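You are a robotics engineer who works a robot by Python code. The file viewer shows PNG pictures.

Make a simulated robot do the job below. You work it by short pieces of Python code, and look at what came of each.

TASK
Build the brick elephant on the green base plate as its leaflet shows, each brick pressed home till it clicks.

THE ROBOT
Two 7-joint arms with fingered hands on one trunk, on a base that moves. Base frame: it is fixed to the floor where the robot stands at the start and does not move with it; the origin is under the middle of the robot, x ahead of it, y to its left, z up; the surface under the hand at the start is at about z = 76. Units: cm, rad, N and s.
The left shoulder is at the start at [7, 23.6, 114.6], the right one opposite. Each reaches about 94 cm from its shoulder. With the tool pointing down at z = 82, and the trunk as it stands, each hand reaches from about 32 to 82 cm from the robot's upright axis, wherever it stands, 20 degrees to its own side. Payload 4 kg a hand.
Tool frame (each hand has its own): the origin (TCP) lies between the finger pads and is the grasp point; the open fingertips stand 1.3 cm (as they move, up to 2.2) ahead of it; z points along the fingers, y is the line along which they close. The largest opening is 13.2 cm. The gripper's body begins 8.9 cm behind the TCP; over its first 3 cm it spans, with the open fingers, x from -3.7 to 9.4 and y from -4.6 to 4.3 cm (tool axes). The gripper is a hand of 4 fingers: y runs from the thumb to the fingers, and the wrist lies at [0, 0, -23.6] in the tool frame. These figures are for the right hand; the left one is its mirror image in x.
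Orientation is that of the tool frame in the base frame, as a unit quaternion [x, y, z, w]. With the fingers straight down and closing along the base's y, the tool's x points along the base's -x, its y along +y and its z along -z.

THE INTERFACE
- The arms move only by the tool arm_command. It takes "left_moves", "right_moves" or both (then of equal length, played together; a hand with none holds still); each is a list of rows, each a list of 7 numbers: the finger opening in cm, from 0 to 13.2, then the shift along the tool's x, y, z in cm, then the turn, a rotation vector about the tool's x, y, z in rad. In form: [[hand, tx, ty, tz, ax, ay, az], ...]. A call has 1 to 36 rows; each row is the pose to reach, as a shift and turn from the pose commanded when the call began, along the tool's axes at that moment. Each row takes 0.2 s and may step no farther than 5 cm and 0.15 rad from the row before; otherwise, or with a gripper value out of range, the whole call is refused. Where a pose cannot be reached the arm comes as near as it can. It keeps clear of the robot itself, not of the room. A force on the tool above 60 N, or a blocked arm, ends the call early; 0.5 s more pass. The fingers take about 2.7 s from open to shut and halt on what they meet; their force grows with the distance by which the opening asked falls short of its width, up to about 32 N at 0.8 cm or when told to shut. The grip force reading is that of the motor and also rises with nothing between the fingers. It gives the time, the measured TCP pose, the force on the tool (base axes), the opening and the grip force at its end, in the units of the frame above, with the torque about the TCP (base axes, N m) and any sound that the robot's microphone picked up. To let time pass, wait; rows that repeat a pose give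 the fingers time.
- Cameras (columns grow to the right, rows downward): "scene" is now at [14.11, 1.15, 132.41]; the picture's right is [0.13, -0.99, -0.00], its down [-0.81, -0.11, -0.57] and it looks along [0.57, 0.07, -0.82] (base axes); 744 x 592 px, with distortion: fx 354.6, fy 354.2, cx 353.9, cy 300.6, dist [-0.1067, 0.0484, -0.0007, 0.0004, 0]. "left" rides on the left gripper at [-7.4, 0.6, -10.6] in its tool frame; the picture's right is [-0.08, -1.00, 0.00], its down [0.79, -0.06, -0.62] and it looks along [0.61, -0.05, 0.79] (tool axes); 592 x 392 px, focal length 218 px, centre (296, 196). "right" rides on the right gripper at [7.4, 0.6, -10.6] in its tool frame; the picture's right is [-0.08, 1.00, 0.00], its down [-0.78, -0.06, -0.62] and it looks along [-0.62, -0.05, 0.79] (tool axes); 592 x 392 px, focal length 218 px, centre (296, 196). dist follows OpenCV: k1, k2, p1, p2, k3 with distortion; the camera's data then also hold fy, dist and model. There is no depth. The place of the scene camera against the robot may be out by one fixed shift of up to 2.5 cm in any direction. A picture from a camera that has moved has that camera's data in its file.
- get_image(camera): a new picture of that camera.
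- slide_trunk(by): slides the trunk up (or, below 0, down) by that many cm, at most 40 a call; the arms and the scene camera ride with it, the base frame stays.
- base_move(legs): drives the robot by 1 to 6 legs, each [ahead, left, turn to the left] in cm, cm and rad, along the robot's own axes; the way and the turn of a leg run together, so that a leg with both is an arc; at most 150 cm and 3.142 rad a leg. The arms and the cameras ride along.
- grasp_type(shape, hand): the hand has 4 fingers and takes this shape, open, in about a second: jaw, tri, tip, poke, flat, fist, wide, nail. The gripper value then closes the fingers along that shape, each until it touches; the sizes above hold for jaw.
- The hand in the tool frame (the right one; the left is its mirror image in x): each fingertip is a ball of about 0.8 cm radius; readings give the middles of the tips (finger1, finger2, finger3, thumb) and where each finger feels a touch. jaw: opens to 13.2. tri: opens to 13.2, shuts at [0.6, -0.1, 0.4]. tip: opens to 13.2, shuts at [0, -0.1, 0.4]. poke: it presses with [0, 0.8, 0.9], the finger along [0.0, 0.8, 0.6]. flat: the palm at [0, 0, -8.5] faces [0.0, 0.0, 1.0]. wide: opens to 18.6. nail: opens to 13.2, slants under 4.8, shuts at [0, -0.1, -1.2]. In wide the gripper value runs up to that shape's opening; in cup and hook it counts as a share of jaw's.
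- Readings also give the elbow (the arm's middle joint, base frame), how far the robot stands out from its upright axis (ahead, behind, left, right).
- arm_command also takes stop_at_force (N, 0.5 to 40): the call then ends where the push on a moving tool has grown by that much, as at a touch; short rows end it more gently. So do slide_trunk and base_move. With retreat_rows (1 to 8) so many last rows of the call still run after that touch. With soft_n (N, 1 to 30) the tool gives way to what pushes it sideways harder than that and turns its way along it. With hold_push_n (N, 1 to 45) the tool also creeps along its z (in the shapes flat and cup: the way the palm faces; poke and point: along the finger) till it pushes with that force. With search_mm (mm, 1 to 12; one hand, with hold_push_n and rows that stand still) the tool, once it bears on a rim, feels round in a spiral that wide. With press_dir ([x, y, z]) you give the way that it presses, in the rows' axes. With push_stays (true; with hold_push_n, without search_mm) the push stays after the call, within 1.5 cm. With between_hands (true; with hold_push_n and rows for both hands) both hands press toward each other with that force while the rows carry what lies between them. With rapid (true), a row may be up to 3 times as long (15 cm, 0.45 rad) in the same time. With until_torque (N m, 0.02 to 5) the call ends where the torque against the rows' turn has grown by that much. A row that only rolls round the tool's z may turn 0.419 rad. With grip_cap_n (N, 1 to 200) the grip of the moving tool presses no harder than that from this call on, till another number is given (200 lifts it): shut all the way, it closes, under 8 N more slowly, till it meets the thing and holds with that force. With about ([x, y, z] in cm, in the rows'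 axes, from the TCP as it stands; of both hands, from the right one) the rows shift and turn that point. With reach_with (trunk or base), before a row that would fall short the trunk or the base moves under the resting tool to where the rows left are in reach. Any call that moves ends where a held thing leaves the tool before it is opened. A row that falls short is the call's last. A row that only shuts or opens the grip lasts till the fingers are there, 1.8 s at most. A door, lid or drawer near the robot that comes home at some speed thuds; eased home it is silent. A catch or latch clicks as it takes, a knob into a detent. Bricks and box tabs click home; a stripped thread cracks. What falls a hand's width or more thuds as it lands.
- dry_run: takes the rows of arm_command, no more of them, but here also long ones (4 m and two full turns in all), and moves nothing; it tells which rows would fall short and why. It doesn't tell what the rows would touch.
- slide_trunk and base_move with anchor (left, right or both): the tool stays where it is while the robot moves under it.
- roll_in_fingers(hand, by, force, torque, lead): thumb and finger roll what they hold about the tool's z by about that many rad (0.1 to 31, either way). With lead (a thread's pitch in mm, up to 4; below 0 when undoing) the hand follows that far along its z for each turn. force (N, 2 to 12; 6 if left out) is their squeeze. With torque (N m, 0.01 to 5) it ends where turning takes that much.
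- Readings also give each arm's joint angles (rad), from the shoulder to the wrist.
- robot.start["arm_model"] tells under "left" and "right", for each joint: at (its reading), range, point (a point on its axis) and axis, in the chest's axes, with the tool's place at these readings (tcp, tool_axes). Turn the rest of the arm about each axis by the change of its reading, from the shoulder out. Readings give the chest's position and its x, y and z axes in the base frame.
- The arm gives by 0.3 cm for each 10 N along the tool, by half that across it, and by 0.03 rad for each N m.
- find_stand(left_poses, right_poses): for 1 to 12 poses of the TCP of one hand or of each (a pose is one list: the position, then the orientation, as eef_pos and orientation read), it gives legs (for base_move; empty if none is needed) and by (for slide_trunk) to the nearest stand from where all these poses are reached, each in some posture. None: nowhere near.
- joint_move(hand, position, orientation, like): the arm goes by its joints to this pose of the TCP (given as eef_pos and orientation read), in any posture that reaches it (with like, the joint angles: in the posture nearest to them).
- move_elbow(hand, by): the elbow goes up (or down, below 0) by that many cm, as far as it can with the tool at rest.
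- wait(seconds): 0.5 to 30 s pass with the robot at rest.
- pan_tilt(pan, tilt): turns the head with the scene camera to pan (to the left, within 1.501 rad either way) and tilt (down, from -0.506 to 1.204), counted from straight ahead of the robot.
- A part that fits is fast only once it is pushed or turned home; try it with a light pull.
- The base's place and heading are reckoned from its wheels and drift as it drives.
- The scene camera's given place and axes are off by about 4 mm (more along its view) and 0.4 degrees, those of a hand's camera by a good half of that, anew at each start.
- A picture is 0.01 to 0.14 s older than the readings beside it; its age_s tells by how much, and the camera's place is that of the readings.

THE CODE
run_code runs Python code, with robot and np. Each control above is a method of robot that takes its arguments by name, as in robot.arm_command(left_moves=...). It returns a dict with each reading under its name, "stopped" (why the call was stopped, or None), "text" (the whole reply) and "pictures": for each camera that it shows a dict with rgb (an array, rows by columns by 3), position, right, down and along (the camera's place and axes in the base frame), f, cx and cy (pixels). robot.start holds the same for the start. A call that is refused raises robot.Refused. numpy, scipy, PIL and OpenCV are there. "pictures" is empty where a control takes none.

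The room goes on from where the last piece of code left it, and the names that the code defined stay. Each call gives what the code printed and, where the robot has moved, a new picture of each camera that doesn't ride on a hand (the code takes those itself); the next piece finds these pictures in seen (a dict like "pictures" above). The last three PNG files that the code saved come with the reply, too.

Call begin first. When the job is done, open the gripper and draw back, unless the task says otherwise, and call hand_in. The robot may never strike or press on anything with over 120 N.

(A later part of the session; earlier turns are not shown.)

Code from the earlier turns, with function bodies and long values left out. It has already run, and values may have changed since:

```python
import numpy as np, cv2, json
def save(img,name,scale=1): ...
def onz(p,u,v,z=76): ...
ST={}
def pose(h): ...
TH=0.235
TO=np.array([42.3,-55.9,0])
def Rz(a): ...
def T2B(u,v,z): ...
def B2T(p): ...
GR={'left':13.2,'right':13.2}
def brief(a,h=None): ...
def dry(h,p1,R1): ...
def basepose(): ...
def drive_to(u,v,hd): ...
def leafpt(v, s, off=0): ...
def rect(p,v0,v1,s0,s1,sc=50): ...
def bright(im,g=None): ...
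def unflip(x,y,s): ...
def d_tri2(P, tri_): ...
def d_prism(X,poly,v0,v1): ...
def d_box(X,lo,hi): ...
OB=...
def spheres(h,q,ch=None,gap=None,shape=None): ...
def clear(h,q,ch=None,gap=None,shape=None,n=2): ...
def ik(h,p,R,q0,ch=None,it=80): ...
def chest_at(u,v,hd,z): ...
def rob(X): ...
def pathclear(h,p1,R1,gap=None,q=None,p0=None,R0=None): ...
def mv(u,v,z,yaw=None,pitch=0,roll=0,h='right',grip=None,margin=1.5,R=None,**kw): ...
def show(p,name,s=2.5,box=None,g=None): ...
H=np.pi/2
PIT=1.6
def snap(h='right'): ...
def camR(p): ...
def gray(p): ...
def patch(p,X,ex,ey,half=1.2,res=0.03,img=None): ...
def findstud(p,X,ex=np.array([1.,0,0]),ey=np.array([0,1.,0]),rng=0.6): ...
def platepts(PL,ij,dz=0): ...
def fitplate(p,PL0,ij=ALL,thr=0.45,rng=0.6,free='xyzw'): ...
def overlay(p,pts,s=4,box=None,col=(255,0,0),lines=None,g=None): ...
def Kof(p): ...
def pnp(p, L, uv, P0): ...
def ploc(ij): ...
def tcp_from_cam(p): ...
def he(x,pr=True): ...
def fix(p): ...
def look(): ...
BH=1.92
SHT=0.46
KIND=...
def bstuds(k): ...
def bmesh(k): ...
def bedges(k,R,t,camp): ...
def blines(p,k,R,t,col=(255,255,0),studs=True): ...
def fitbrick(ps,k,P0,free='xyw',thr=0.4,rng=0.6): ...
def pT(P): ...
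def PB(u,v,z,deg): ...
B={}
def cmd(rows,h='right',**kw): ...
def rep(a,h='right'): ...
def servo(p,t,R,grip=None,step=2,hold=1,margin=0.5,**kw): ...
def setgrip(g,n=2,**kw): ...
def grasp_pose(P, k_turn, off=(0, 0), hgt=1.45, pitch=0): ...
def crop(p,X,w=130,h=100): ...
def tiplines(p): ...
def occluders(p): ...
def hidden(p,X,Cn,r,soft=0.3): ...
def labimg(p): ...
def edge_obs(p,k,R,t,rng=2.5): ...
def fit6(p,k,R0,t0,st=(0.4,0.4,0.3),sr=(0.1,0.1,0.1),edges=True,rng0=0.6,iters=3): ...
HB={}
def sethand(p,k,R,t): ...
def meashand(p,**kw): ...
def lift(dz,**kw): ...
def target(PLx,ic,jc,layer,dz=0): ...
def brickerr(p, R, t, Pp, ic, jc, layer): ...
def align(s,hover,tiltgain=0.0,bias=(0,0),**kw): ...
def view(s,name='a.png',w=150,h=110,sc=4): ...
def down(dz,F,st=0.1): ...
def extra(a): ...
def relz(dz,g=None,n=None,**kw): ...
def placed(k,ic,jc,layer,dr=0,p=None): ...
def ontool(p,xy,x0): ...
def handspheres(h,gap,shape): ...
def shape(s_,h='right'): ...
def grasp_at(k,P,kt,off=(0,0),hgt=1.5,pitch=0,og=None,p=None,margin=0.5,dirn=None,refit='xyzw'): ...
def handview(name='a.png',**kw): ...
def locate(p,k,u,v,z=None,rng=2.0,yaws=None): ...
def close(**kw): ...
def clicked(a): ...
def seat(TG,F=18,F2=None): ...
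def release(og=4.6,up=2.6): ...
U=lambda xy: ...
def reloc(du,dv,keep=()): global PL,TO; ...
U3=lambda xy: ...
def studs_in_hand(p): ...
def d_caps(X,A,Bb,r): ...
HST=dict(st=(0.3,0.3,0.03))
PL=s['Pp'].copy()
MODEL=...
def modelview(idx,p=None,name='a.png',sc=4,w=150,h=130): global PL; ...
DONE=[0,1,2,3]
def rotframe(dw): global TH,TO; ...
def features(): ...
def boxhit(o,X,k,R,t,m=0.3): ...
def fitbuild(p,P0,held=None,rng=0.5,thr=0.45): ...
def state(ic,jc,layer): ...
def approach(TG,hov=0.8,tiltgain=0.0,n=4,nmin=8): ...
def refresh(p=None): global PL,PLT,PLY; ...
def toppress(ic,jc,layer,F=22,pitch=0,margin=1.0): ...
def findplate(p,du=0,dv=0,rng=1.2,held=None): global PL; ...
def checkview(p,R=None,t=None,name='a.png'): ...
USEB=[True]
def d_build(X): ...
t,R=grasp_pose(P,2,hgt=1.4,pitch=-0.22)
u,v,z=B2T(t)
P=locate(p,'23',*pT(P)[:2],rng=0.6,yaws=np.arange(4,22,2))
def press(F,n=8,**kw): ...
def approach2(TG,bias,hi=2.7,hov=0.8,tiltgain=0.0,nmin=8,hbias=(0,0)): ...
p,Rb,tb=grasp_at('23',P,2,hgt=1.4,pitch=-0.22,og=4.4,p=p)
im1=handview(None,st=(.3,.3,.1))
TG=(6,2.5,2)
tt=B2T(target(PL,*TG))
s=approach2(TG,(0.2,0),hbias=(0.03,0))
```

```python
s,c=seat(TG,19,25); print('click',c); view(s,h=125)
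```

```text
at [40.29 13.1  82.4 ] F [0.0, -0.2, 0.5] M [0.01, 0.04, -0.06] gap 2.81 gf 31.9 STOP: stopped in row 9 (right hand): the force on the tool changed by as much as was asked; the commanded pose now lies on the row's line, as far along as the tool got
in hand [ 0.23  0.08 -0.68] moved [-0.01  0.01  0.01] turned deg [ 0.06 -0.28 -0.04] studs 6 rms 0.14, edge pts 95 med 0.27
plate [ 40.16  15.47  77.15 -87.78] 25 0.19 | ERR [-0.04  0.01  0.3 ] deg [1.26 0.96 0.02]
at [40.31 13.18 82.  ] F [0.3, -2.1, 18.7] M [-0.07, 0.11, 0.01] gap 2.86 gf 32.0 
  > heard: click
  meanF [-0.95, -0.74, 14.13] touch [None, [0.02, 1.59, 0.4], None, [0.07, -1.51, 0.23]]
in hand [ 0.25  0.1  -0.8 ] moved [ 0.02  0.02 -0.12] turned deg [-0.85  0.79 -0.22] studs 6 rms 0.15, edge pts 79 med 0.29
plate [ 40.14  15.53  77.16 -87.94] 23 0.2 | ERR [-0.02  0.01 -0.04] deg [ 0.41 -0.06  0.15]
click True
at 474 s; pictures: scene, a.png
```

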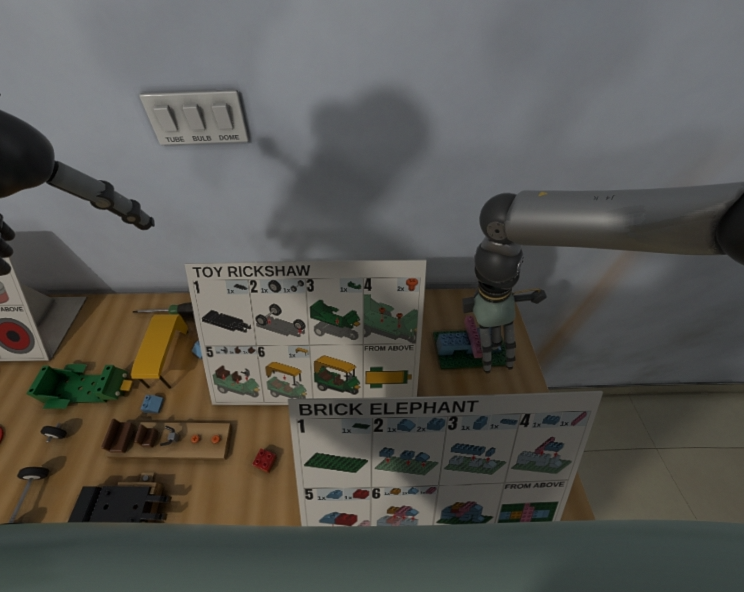

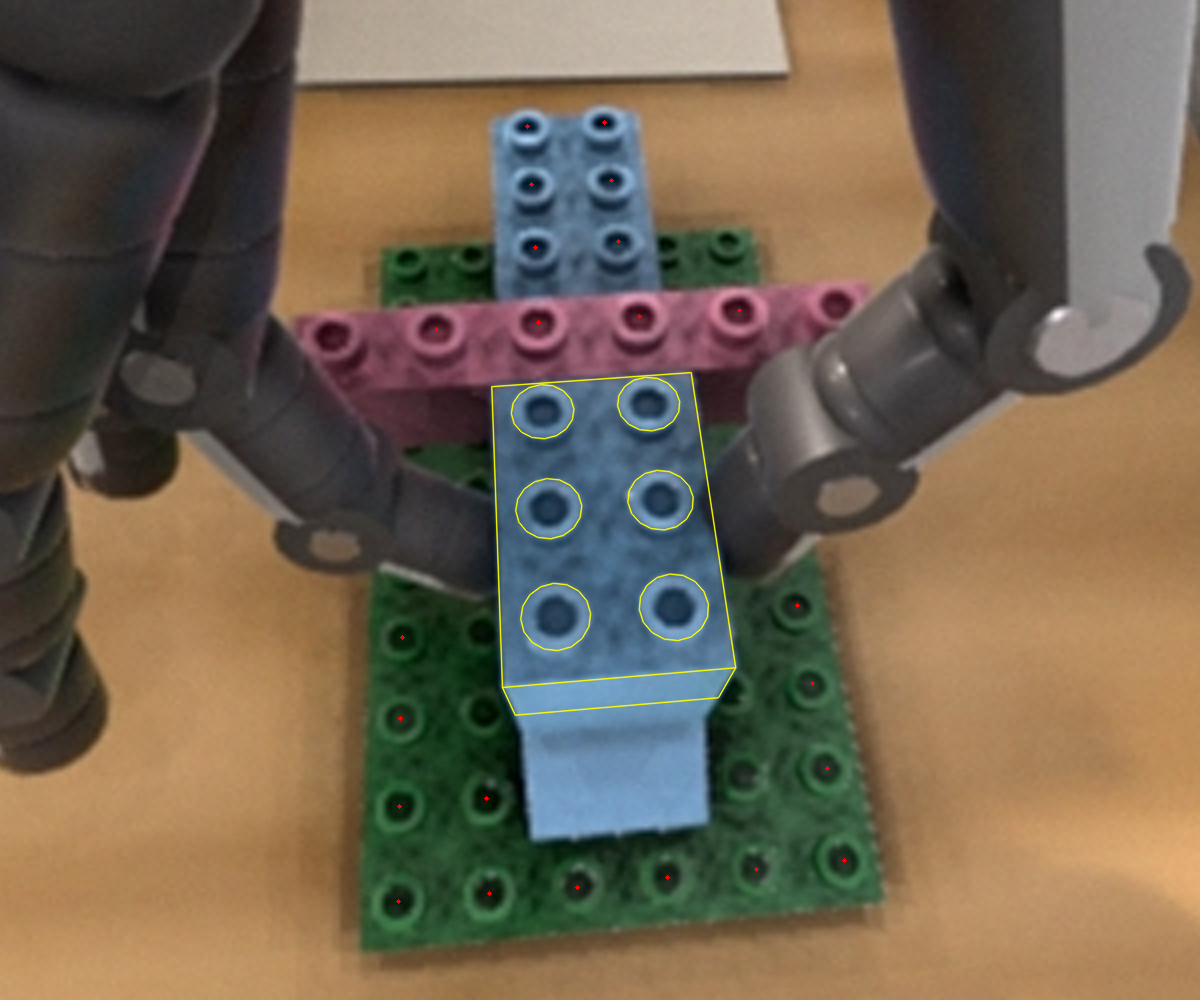

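```python
release(); DONE.append(6)
mv(40,11,89,H)
def hull_lines(p,idx,Pp):
    # only stud rings that are free, for a clean check picture
    th=np.linspace(0,2*np.pi,17); c=np.c_[np.cos(th),np.sin(th),0*th]*0.47; L=features(); L=L[L[:,2]>0]
    return [((l_+c)@Rz(Pp[3]).T+Pp[:3],(255,255,0)) for l_ in L]
def cleanview(name='b.png',sc=4):
    p=refresh(); im=overlay(p,[],sc,crop(p,PL[:3]+[0,0,3],150,130),lines=hull_lines(p,DONE,PL))
    if name: save(im,name)
    return im
cleanview()
mv(38,14,114,H); mv(28,22,117,H)
a=drive_to(-28,78,0)
mv(16,60,116,H*1.3)
mv(17,60,90,np.radians(159))
p=look(); V7=p; show(p,'a.png')
```

```text
at [40.11 13.17 82.18] F [0.9, -0.2, 3.3] M [-0.03, 0.08, 0.0] gap 2.85 gf 32.4 
at [40.17 13.17 81.96] F [-0.1, 0.2, -0.1] M [-0.01, -0.02, -0.01] gap 4.65 gf 0.0 
at [40.28 13.23 84.55] F [0.0, -0.6, -0.5] M [0.01, -0.01, 0.0] gap 4.65 gf 0.1 
at [39.98 10.79 89.02] err 0.21 0.006 F [-0.9, 0.6, -0.1] gap 4.63 gf 0.0 clr (2.1, 'build', 'hand') q [ 1.69  0.85 -1.96  1.68 -1.26  0.04 -0.76]
plate [ 40.04  15.47  77.11 -87.86] 35 0.17
at [ 37.95  13.99 114.12] err 0.13 0.005 F [0.5, 0.0, -0.1] gap 4.63 gf 0.0 clr (6.4, 'build', 'hand') q [ 2.45  0.7  -2.28  1.81 -1.34  0.6  -0.63]
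at [ 28.04  22.03 117.07] err 0.09 0.005 F [-0.6, 0.0, 0.5] gap 4.63 gf 0.0 clr (13.5, 'elcard', 'hand') q [ 2.59  0.69 -2.13  2.16 -1.28  0.71 -0.22]
base T [-28.24  77.69   0.  ] 0.0016838340756296089 None
at [ 15.95  59.9  116.03] err 0.12 0.006 F [0.3, 0.5, 0.9] gap 4.63 gf 0.0 clr (14.0, 'elcard', 'hand') q [ 2.54  0.61 -2.14  2.09 -1.24  0.69 -0.67]
Traceback (most recent call last):
  File "code78", line 16, in <module>
    mv(17,60,90,np.radians(159))
    ~~^^^^^^^^^^^^^^^^^^^^^^^^^^
  File "code18", line 19, in mv
    if w[0]<margin: raise RuntimeError(f'clearance {w} ik {we}')
                    ^^^^^^^^^^^^^^^^^^^^^^^^^^^^^^^^^^^^^^^^^^^^
RuntimeError: clearance (-1.4, 'elcard', 'hand', 0.82) ik 0.0
at 486 s; pictures: scene, b.png
```

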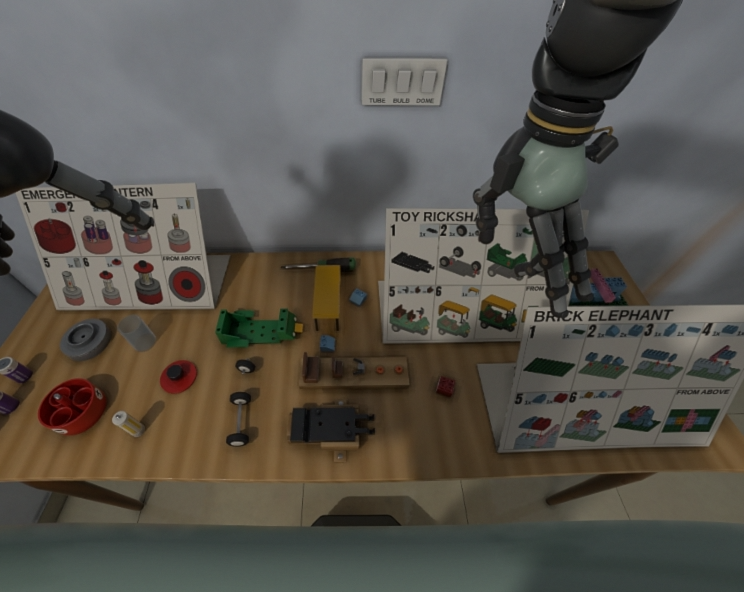

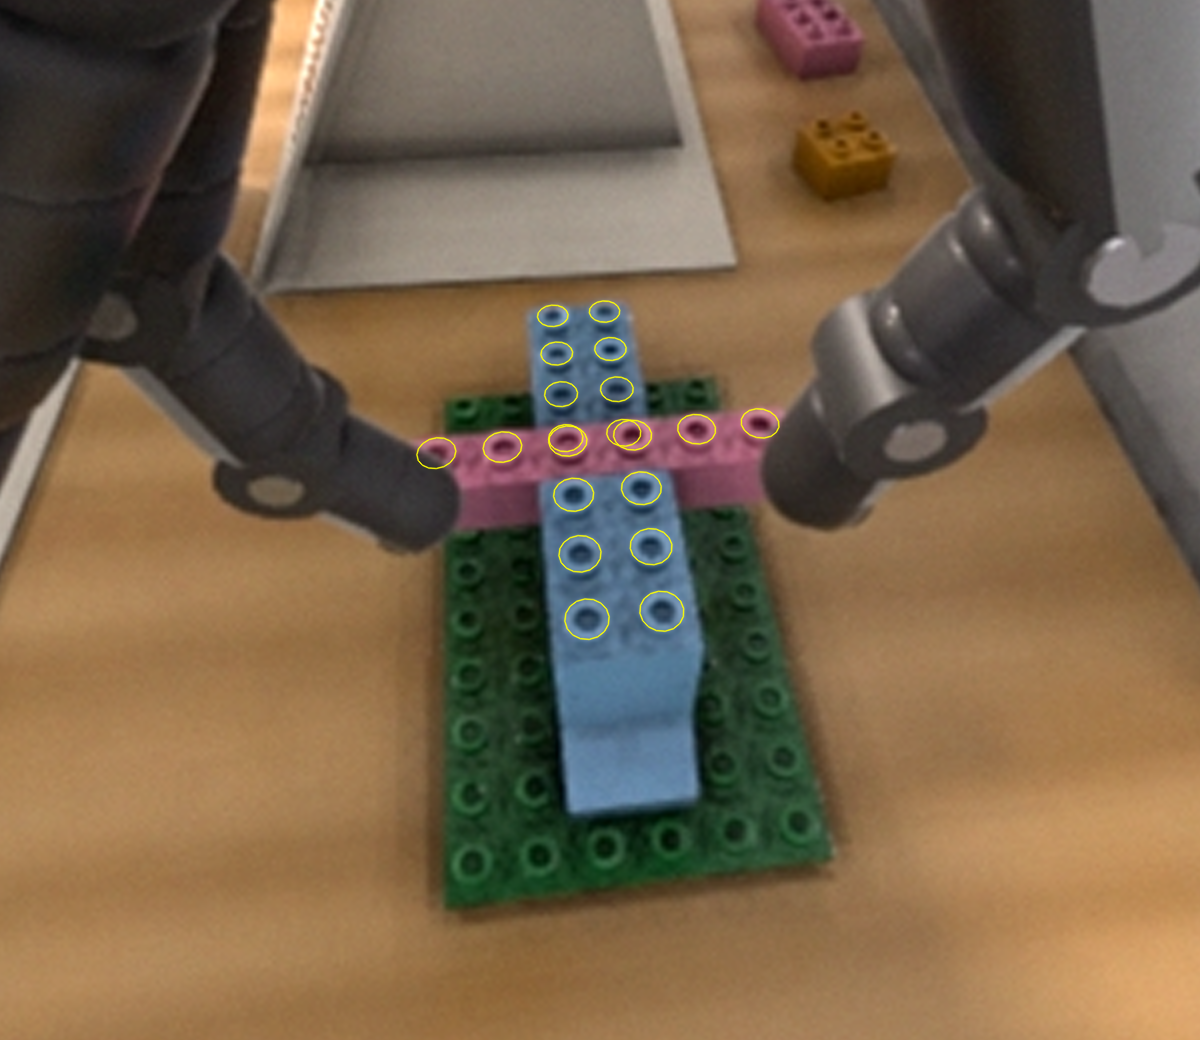

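```python
mv(17,67,112,np.radians(159))
mv(17,66,88,np.radians(159))
p=look(); V7=p; show(p,'a.png')
P=locate(p,'22',16.3,58.9,rng=1.6,yaws=np.arange(60,80,2))
```

```text
at [ 16.99  67.11 111.96] err 0.12 0.007 F [0.2, 0.1, 0.3] gap 4.63 gf 0.0 clr (10.5, 'elcard', 'hand') q [ 2.45  0.42 -2.14  2.05 -1.05  0.62 -1.21]
at [17.07 65.82 87.96] err 0.20 0.004 F [-0.3, 0.2, 0.5] gap 4.63 gf 0.0 clr (3.9, 'elcard', 'hand') q [ 1.9   0.39 -2.26  1.99 -0.94  0.06 -1.25]
located 22 [15.99 59.16 78.37 69.07] score 0.72 studs 4 rms 0.08, edge pts 84 med 0.23
at 490 s; pictures: scene, a.png
```

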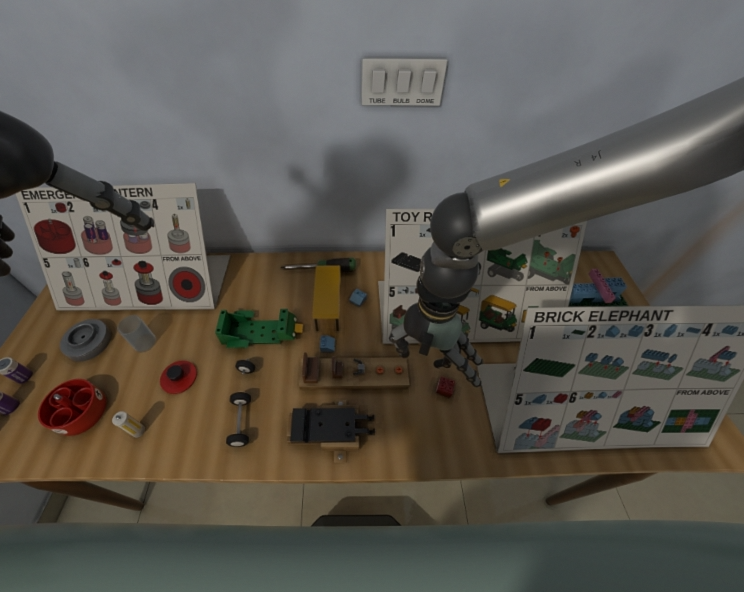

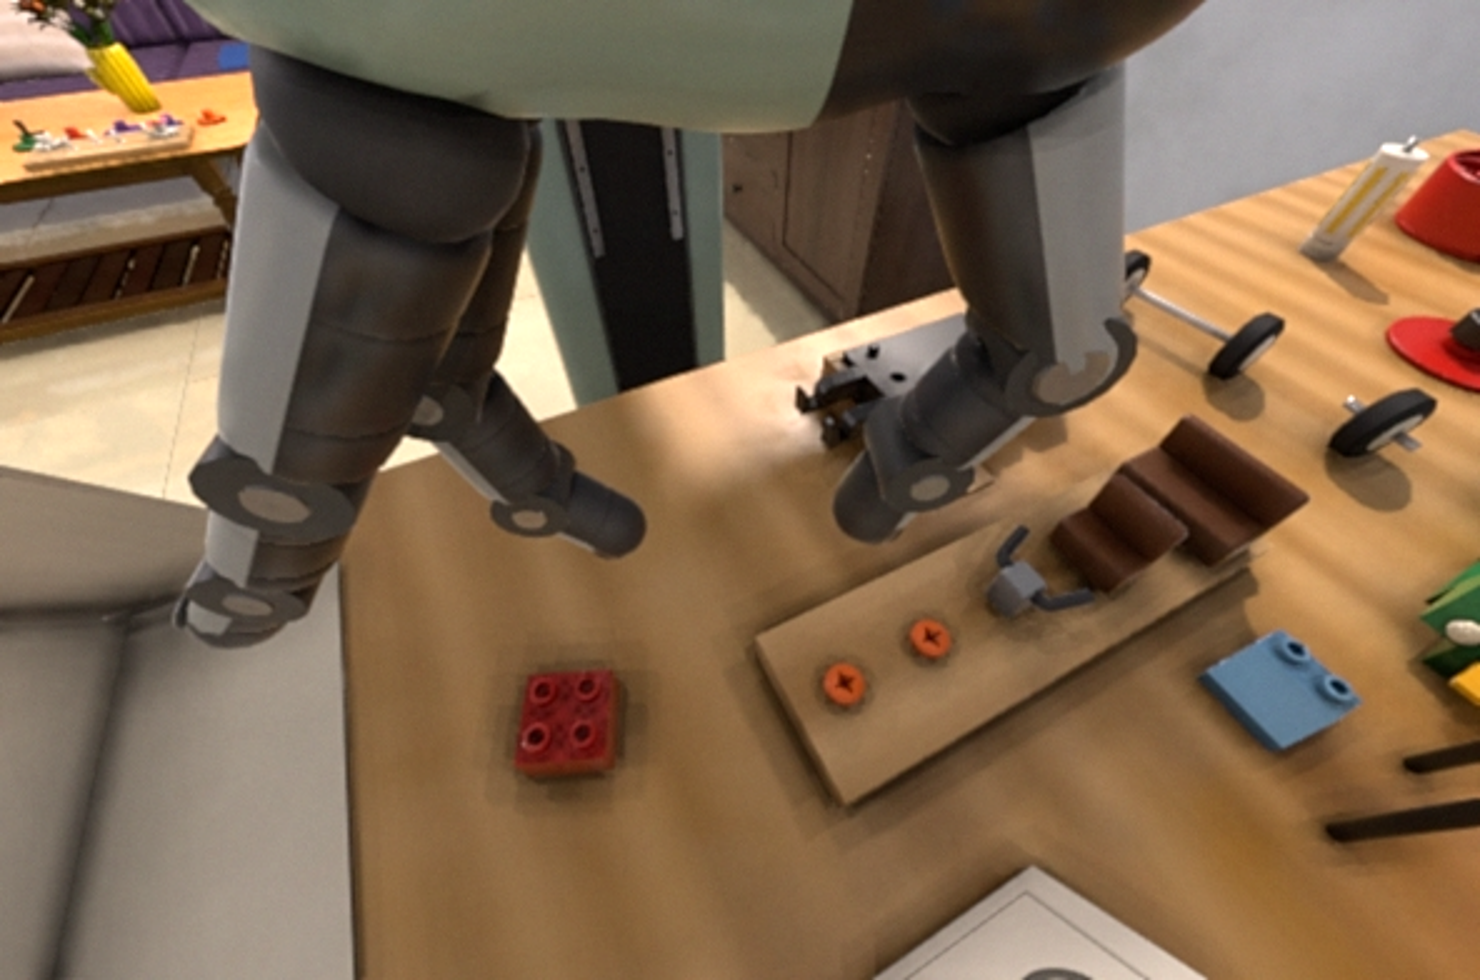

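```python
print('el edge',B2T(onz(V7,*U((343,600)),76.2)),B2T(onz(V7,*U((355,975)),76.2)),'tray',B2T(onz(V7,*U((845,804)),78)),'card',B2T(onz(V7,*U((1033,868)),76.2)))
d=B2T(onz(V7,*U((845,804)),78))[:2]-[22.95,66.6]; print(d); B['red']=P; reloc(*d,keep=('red',))
t,R=grasp_pose(P,1,hgt=1.45); u,v,z=B2T(t)
mv(u+0.8,v+3,81.5,R=R,margin=1); mv(u,v,80.8,R=R,margin=0.8,step=1,stop_at_force=3)
p=look(); P=locate(p,'22',*pT(P)[:2],rng=0.6,yaws=np.arange(60,80,2))
p,Rb,tb=grasp_at('22',P,1,hgt=1.45,og=4.4,p=p)
close(); im1=handview(None,st=(.3,.3,.1))
lift(2.2)
im2=handview()
```

```text
el edge [ 6.11 51.07 76.2 ] [20.15 51.13 76.2 ] tray [22.82 66.82 78.  ] card [27.04 71.89 76.2 ]
[-0.13  0.22]
at [16.77 61.76 81.56] err 0.17 0.007 F [0.1, 0.0, 0.5] gap 4.63 gf 0.0 clr (2.4, 'tray', 'hand') q [ 1.66  0.54 -2.17  1.93 -1.02 -0.13 -1.43]
at [16.17 58.88 80.9 ] err 0.13 0.005 F [-0.4, -0.2, 0.6] gap 4.63 gf 0.1 clr (1.2, 'elcard', 'hand') q [ 1.63  0.62 -2.16  1.95 -1.03 -0.14 -1.51]
located 22 [16.16 58.93 78.33 68.78] score 0.68 studs 4 rms 0.19, edge pts 73 med 0.16
at [16.17 58.91 79.35] F [0.8, -0.7, 0.8] M [-0.04, -0.01, 0.0] gap 4.37 gf 0.1 
brick [16.11 58.97 78.29 68.96] studs 4 rms 0.25, edge pts 70 med 0.21
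at [16.17 59.01 77.64] F [-0.2, 0.3, -1.1] M [0.0, -0.01, 0.0] gap 4.37 gf 0.0 
pinch point in brick frame [0.03 0.05 1.33] studs 4 rms 0.19, edge pts 69 med 0.31
at [16.17 59.03 77.67] F [0.4, 0.5, 0.6] M [-0.01, 0.01, -0.02] gap 2.82 gf 32.1 
  touch [None, [0.0, 1.68, 0.47], None, [-0.03, -1.49, 0.33]] tips [[2.23, 8.9, -0.13], [-0.01, 2.12, 0.36], [-2.3, 8.78, -0.22], [0.0, -2.03, 0.27]]
in hand [ 0.06  0.11 -0.73] moved [-0.    0.16 -0.08] turned deg [ 0.46 -0.52  0.05] studs 4 rms 0.10, edge pts 65 med 0.38
  tilt of brick deg 1.1
at [16.08 58.93 80.02] F [0.1, -1.5, -0.6] M [0.01, 0.0, -0.03] gap 2.82 gf 31.9 
in hand [-0.03  0.1  -0.63] moved [-0.08 -0.01  0.1 ] turned deg [ 0.08 -0.3  -0.09] studs 4 rms 0.24, edge pts 73 med 0.27
  tilt of brick deg 1.3
at 497 s; pictures: scene, a.png
```

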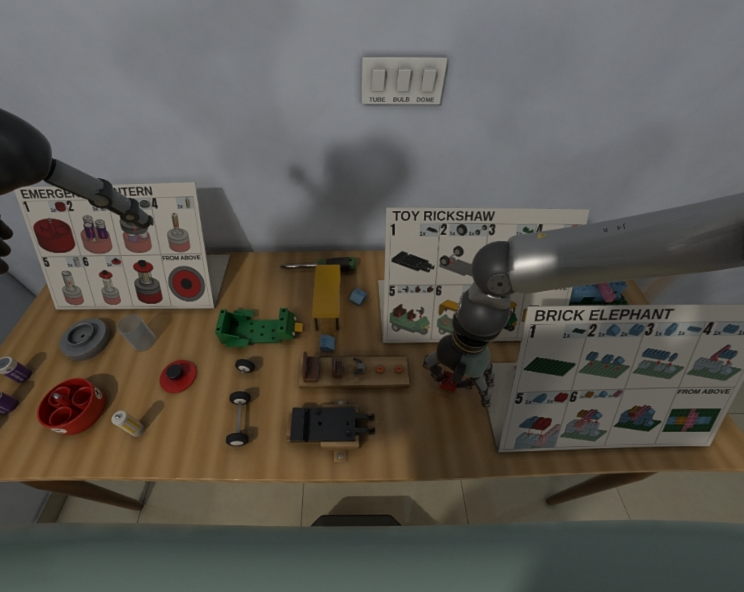

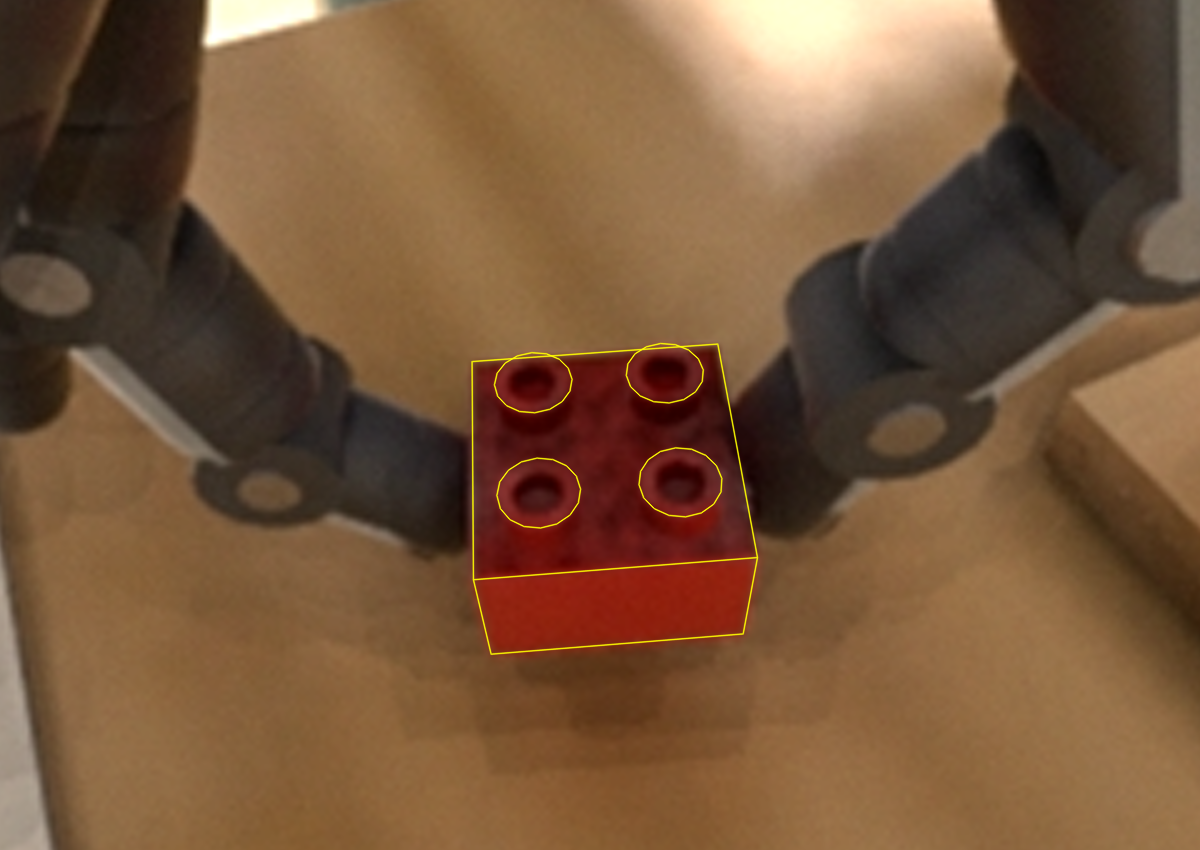

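```python
HB['t']=np.array([0.02,0.1,-0.69])
mv(17,62,82.5,margin=0.8); mv(17,66,88); mv(17,67,112); mv(14,58,117,H)
a=drive_to(-13,42,0)
mv(38,15,114,H); mv(40,15,90,H)
p=look(); R,t=meashand(p,**HST)
uv=findplate(p,held=('22',R,t)); checkview(p,R,t)
```

```text
at [17.14 61.89 82.47] err 0.18 0.000 F [0.1, 0.0, -0.7] gap 2.82 gf 31.7 clr (1.9, 'elcard', 'hand') q [ 1.64  0.55 -2.11  1.93 -1.08 -0.12 -1.44]
at [17.01 66.15 87.84] err 0.22 0.002 F [-1.1, -0.5, 0.3] gap 2.82 gf 32.1 clr (2.7, 'elcard', 'hand') q [ 1.72  0.48 -2.01  1.97 -1.18 -0.03 -1.31]
at [ 17.22  67.06 112.06] err 0.23 0.006 F [0.3, -0.1, 0.2] gap 2.82 gf 31.6 clr (4.0, 'elcard', 'hand') q [ 2.33  0.46 -2.    2.02 -1.22  0.58 -1.25]
at [ 13.82  57.81 116.94] err 0.27 0.001 F [-0.1, -0.1, 0.0] gap 2.82 gf 31.9 clr (10.8, 'elcard', 'hand') q [ 2.56  0.7  -2.08  2.16 -1.32  0.7  -0.21]
base T [-12.91  42.57   0.  ] 0.0046838340756296115 None
at [ 37.53  15.09 114.02] err 0.48 0.002 F [0.2, 0.0, 0.4] gap 2.82 gf 32.1 clr (13.7, 'elcard', 'hand') q [ 2.5   0.69 -2.33  1.87 -1.29  0.61 -0.57]
at [40.07 14.96 89.95] err 0.10 0.002 F [0.4, -0.2, 0.4] gap 2.81 gf 31.3 clr (5.7, 'build', 'hand') q [ 1.87  0.74 -2.21  1.77 -1.1   0.13 -0.58]
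in hand [ 0.03  0.1  -0.69] moved [ 0.01  0.   -0.  ] turned deg [ 0.93 -0.47  0.38] studs 4 rms 0.12, edge pts 65 med 0.40
plate off by [ 0.41 -0.08] yaw 0.5658932684005293 z 77.13719702835822 26 0.20686311795020046
at 510 s; pictures: scene, a.png
```

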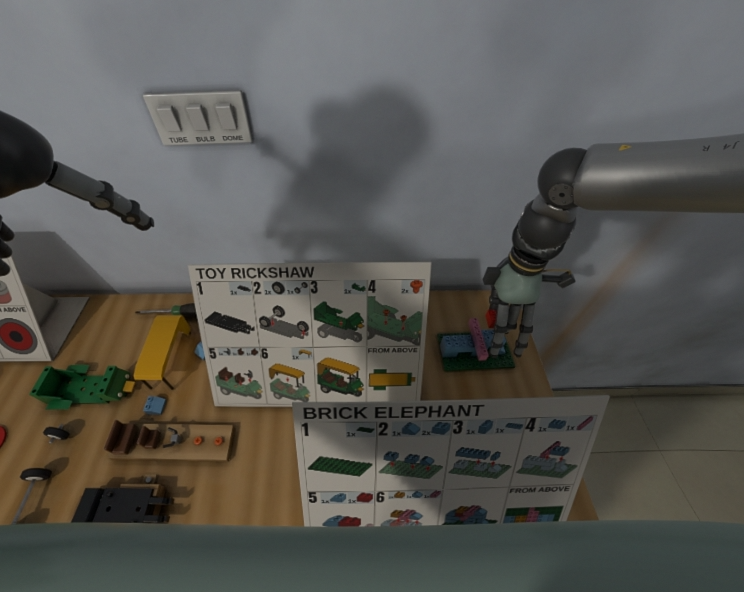

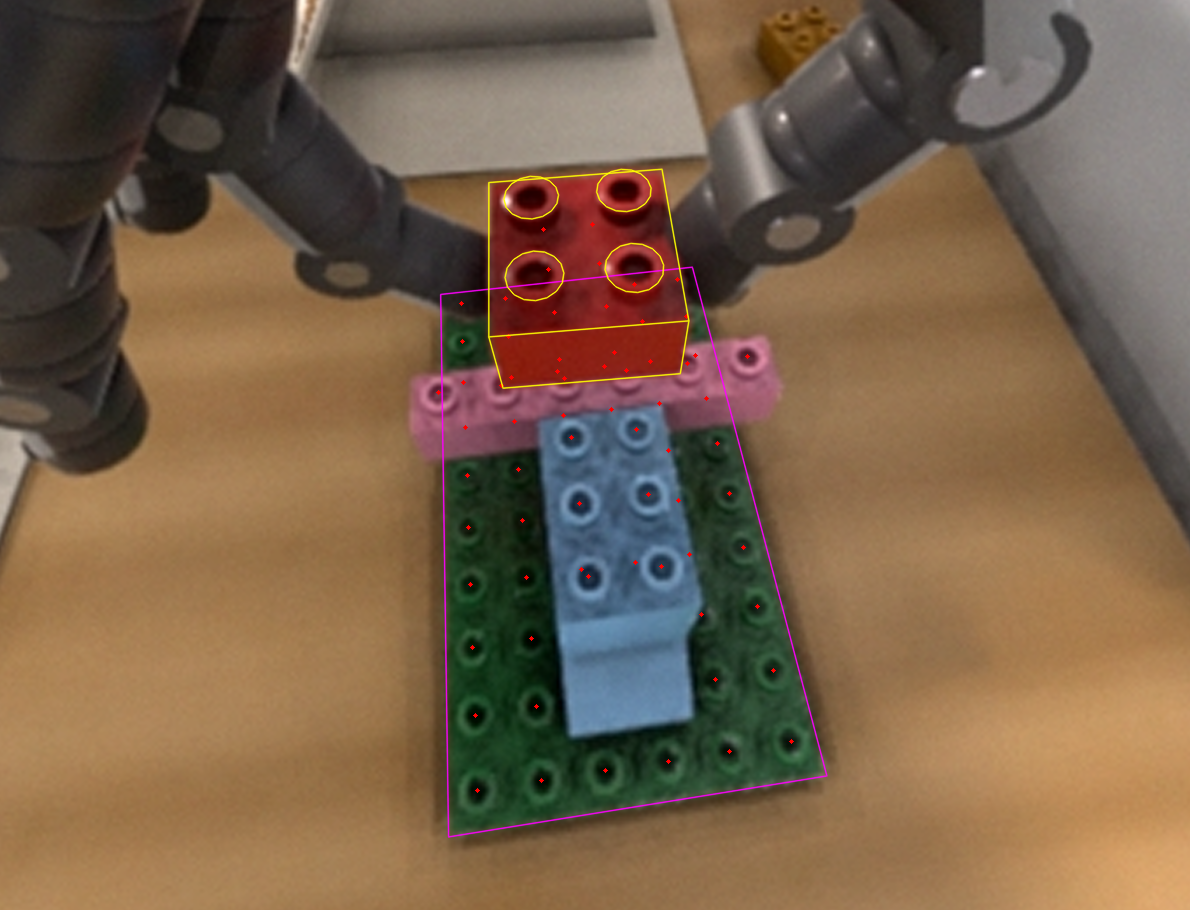

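```python
TG=(2.5,2.5,2)
tt=B2T(target(PL,*TG)); mv(tt[0],tt[1]+0.2,85.8,PL[3]-TH+np.pi,margin=0.8)
s=approach2(TG,(-0.2,0),hbias=(-0.03,0),tiltgain=0.5)
def good(s): return np.abs(s['d'][:2]).max()<0.1 and abs(s['ang'][2])<1 and np.abs(s['ang'][:2]).max()<3 and s['d'][2]<1.1
if good(s): s,c=seat(TG,19,24); print('click',c)
view(s,h=125)
```

```text
at [40.02 18.96 85.88] err 0.15 0.003 F [0.7, 0.3, 0.5] gap 2.81 gf 32.0 clr (2.1, 'build', 'hand') q [ 1.77  0.64 -2.2   1.71 -1.04  0.09 -0.57]
in hand [ 0.07  0.1  -0.75] moved [ 0.04 -0.01 -0.05] turned deg [-0.35  1.21  0.07] studs 4 rms 0.10, edge pts 65 med 0.39
plate [ 40.14  15.58  77.21 -87.86] 22 0.21 | ERR [-0.15  0.03  3.65] deg [ 1.25  0.47 -0.27]
at [40.01 18.92 84.95] F [0.8, 0.6, 0.3] M [0.01, 0.01, -0.01] gap 2.81 gf 31.6 
in hand [ 0.09  0.1  -0.77] moved [ 0.02  0.   -0.02] turned deg [-0.68  0.49 -0.17] studs 4 rms 0.19, edge pts 64 med 0.27
plate [ 40.09  15.54  77.15 -87.81] 20 0.24 | ERR [-0.05 -0.03  2.77] deg [-0.03 -0.27 -0.05]
at [40.03 19.09 84.85] F [0.7, 0.4, 0.2] M [-0.02, 0.0, -0.01] gap 2.81 gf 32.2 
in hand [ 0.1   0.1  -0.78] moved [ 0.01  0.   -0.01] turned deg [-0.03 -0.24 -0.07] studs 4 rms 0.18, edge pts 65 med 0.33
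plate [ 40.08  15.56  77.14 -87.92] 21 0.23 | ERR [-0.18  0.09  2.72] deg [ 0.   -0.07 -0.  ]
at [39.99 19.2  83.06] F [-0.2, 0.3, -0.1] M [0.01, 0.02, 0.04] gap 2.81 gf 32.3 
in hand [ 0.05  0.1  -0.72] moved [-0.04 -0.    0.06] turned deg [ 0.81 -1.12  0.09] studs 4 rms 0.09, edge pts 64 med 0.46
plate [ 40.06  15.52  77.02 -87.89] 20 0.23 | ERR [-0.36  0.02  0.89] deg [0.63 0.97 0.35]
at [39.93 18.76 82.84] F [-0.5, 1.4, 0.8] M [0.01, 0.03, 0.0] gap 2.81 gf 32.5 
in hand [ 0.02  0.09 -0.68] moved [-0.03 -0.    0.03] turned deg [-0.13 -1.48  0.08] studs 4 rms 0.13, edge pts 63 med 0.39
plate [ 40.06  15.47  77.05 -87.8 ] 20 0.25 | ERR [-0.14 -0.    0.75] deg [ 0.55  2.47 -0.28]
at [40.05 18.76 82.88] F [0.5, 0.3, -0.1] M [-0.02, -0.01, -0.02] gap 2.81 gf 31.7 
in hand [ 0.    0.09 -0.66] moved [-0.01 -0.    0.02] turned deg [ 0.19 -0.2  -0.03] studs 4 rms 0.14, edge pts 64 med 0.37
plate [ 40.13  15.47  77.15 -87.78] 20 0.26 | ERR [-0.16  0.    0.74] deg [ 0.67  2.69 -0.32]
at [40.06 18.47 82.96] F [0.0, -0.2, 0.7] M [-0.02, 0.0, 0.01] gap 2.81 gf 32.2 
in hand [-0.    0.09 -0.65] moved [-0.01 -0.    0.02] turned deg [0.07 0.6  0.04] studs 4 rms 0.14, edge pts 61 med 0.42
plate [ 40.1   15.28  77.09 -87.45] 22 0.28 | ERR [-0.15 -0.    0.75] deg [ 0.7   2.07 -0.2 ]
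at 515 s; pictures: scene, a.png
```

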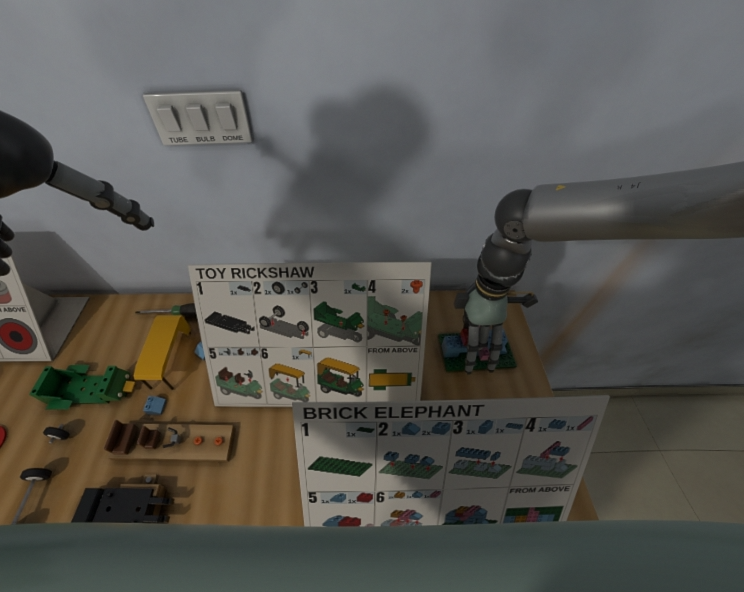

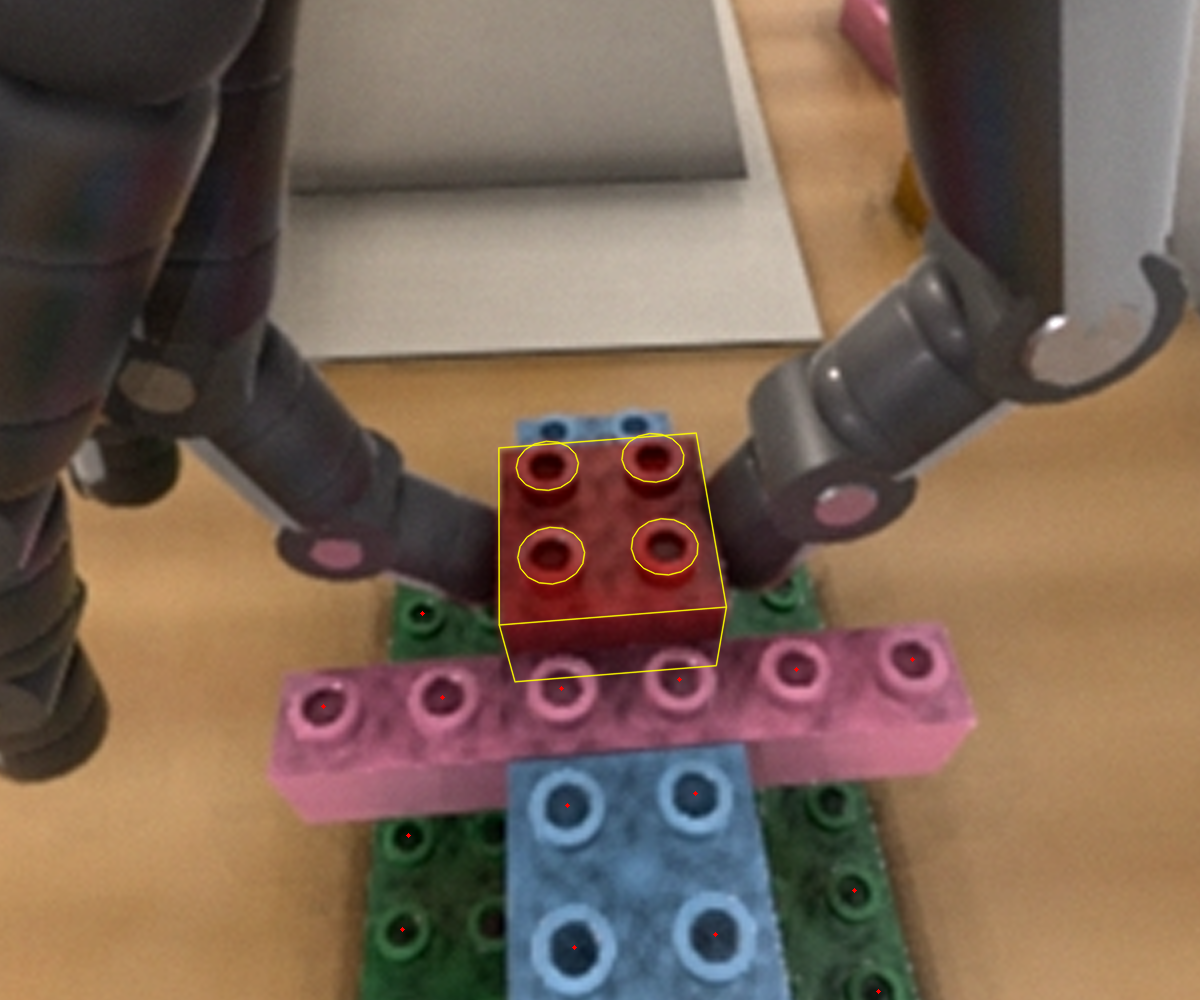

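```python
import inspect
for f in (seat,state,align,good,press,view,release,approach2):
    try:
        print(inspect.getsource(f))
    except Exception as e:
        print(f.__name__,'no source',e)
s=state(*TG)
view(s)
```

```text
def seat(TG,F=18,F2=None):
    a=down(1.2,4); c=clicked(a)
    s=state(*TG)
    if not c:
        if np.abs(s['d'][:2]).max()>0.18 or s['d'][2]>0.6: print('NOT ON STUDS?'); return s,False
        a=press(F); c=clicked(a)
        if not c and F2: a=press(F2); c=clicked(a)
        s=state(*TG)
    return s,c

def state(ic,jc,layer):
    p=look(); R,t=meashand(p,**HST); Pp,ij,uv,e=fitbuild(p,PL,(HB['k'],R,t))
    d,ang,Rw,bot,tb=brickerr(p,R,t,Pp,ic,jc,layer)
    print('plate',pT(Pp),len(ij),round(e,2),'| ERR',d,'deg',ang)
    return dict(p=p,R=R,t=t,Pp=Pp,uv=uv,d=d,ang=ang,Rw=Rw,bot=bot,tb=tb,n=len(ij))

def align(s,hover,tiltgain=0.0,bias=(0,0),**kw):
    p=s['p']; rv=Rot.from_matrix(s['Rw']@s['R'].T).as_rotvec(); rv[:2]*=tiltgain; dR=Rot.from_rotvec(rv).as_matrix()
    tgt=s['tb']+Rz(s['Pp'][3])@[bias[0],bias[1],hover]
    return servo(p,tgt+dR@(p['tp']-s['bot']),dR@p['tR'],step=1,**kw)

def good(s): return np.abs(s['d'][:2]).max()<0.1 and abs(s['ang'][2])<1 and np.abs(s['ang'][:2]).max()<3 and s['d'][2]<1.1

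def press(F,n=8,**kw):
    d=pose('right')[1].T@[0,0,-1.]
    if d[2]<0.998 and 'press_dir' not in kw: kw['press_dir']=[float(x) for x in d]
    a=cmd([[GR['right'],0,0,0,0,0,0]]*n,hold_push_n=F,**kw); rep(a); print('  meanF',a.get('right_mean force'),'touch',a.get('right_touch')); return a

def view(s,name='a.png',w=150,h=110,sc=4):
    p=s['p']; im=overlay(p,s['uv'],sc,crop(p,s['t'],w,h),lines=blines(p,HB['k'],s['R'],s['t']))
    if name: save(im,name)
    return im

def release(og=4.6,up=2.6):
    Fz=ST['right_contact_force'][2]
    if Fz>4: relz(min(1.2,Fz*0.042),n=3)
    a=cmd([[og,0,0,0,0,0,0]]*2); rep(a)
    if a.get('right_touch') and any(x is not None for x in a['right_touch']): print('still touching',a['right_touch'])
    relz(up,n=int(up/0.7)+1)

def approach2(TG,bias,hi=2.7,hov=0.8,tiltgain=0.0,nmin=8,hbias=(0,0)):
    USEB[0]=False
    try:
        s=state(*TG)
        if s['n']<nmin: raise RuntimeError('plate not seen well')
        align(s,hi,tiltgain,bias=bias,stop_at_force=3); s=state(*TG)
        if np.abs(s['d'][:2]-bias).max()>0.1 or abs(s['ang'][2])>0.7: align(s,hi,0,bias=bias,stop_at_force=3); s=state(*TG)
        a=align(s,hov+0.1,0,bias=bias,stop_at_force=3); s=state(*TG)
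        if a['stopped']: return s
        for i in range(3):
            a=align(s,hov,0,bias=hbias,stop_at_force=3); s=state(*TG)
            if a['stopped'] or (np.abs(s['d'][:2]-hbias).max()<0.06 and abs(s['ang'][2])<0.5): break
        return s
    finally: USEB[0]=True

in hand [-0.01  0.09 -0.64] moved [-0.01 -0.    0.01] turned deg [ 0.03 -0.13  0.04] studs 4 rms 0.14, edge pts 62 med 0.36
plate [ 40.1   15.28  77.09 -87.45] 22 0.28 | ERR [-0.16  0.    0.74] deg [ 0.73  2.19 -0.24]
at 515 s; pictures: a.png
```

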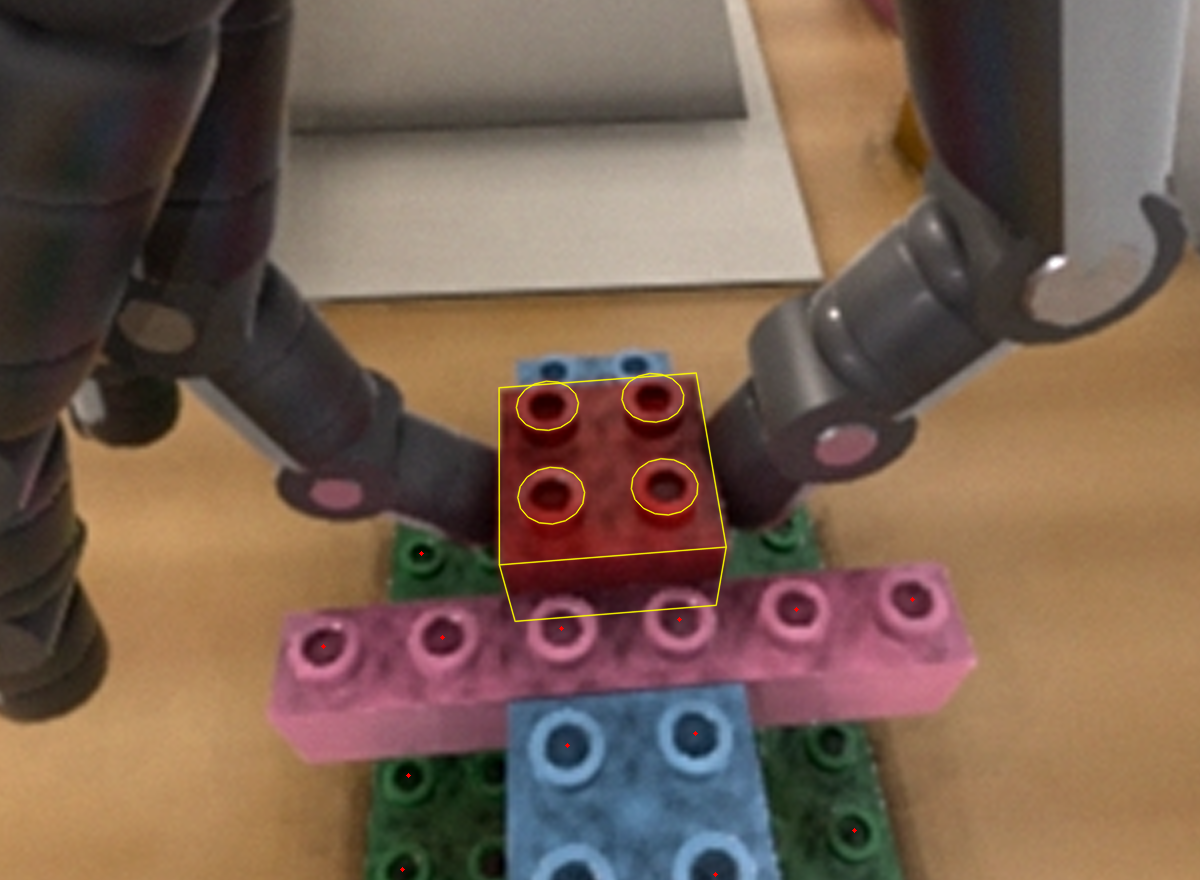

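```python
print(ST['right_contact_force'])
s,c=seat(TG,19,24)
print('click',c)
view(s)
```

```text
[0.0, -0.2, 0.7]
at [39.97 18.54 82.36] F [-0.1, -0.9, -0.2] M [-0.01, 0.02, 0.02] gap 2.81 gf 32.0 STOP: stopped in row 9 (right hand): the force on the tool changed by as much as was asked; the commanded pose now lies on the row's line, as far along as the tool got
in hand [ 0.03  0.09 -0.69] moved [ 0.04 -0.   -0.05] turned deg [-0.68  2.83 -0.16] studs 4 rms 0.20, edge pts 60 med 0.35
plate [ 40.09  15.3   77.14 -87.32] 21 0.25 | ERR [-0.06 -0.    0.22] deg [ 0.06 -0.64 -0.15]
at [40.08 18.53 81.89] F [-0.9, -1.8, 19.5] M [-0.03, 0.12, -0.01] gap 2.85 gf 32.1 
  > heard: click
  meanF [-1.09, -1.42, 14.49] touch [None, [-0.02, 1.74, 0.44], None, [0.02, -1.53, 0.19]]
in hand [-0.02  0.15 -0.75] moved [-0.05  0.06 -0.06] turned deg [ 0.57 -3.25  0.1 ] studs 4 rms 0.20, edge pts 54 med 0.31
plate [ 40.06  15.26  77.13 -87.35] 21 0.27 | ERR [-0.24  0.03 -0.19] deg [ 0.69  2.62 -0.31]
click True
at 519 s; pictures: scene, a.png
```

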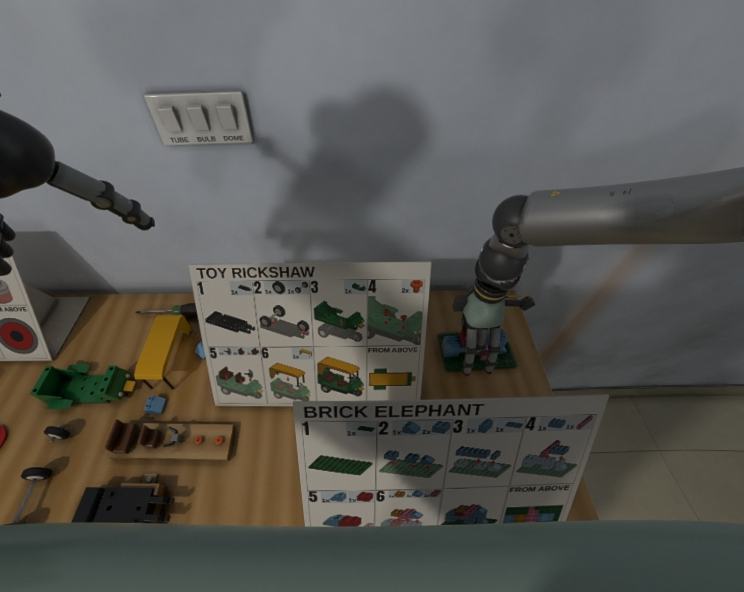

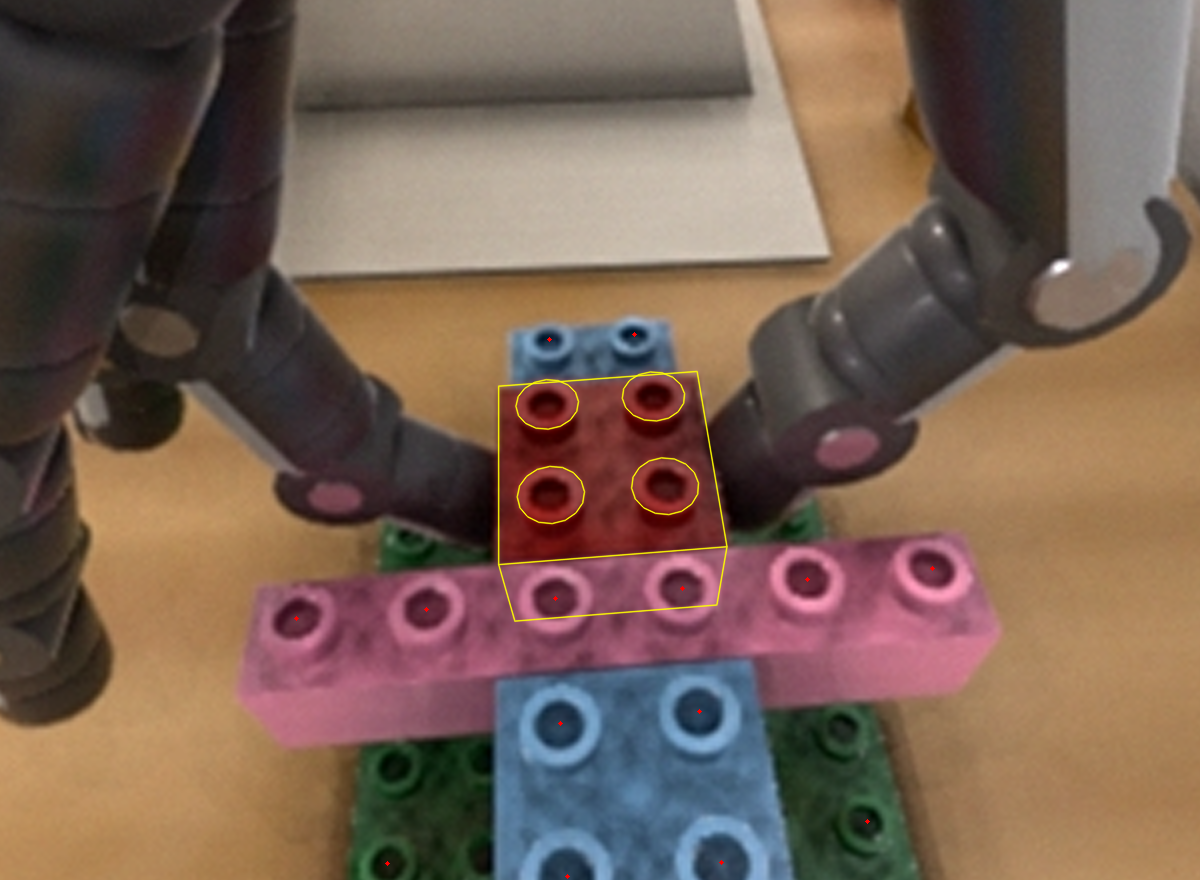

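```python
release(); DONE.append(8)
```

```text
at [40.05 18.61 81.98] F [0.7, 0.3, 2.0] M [-0.01, 0.03, -0.02] gap 2.82 gf 32.0 
at [40.1  18.58 82.07] F [0.6, -0.6, -0.9] M [0.02, 0.01, 0.03] gap 4.62 gf 0.0 
at [39.97 18.46 84.66] F [-0.6, -0.3, -0.3] M [0.0, -0.01, 0.01] gap 4.62 gf 0.1 
at 523 s; pictures: scene
```

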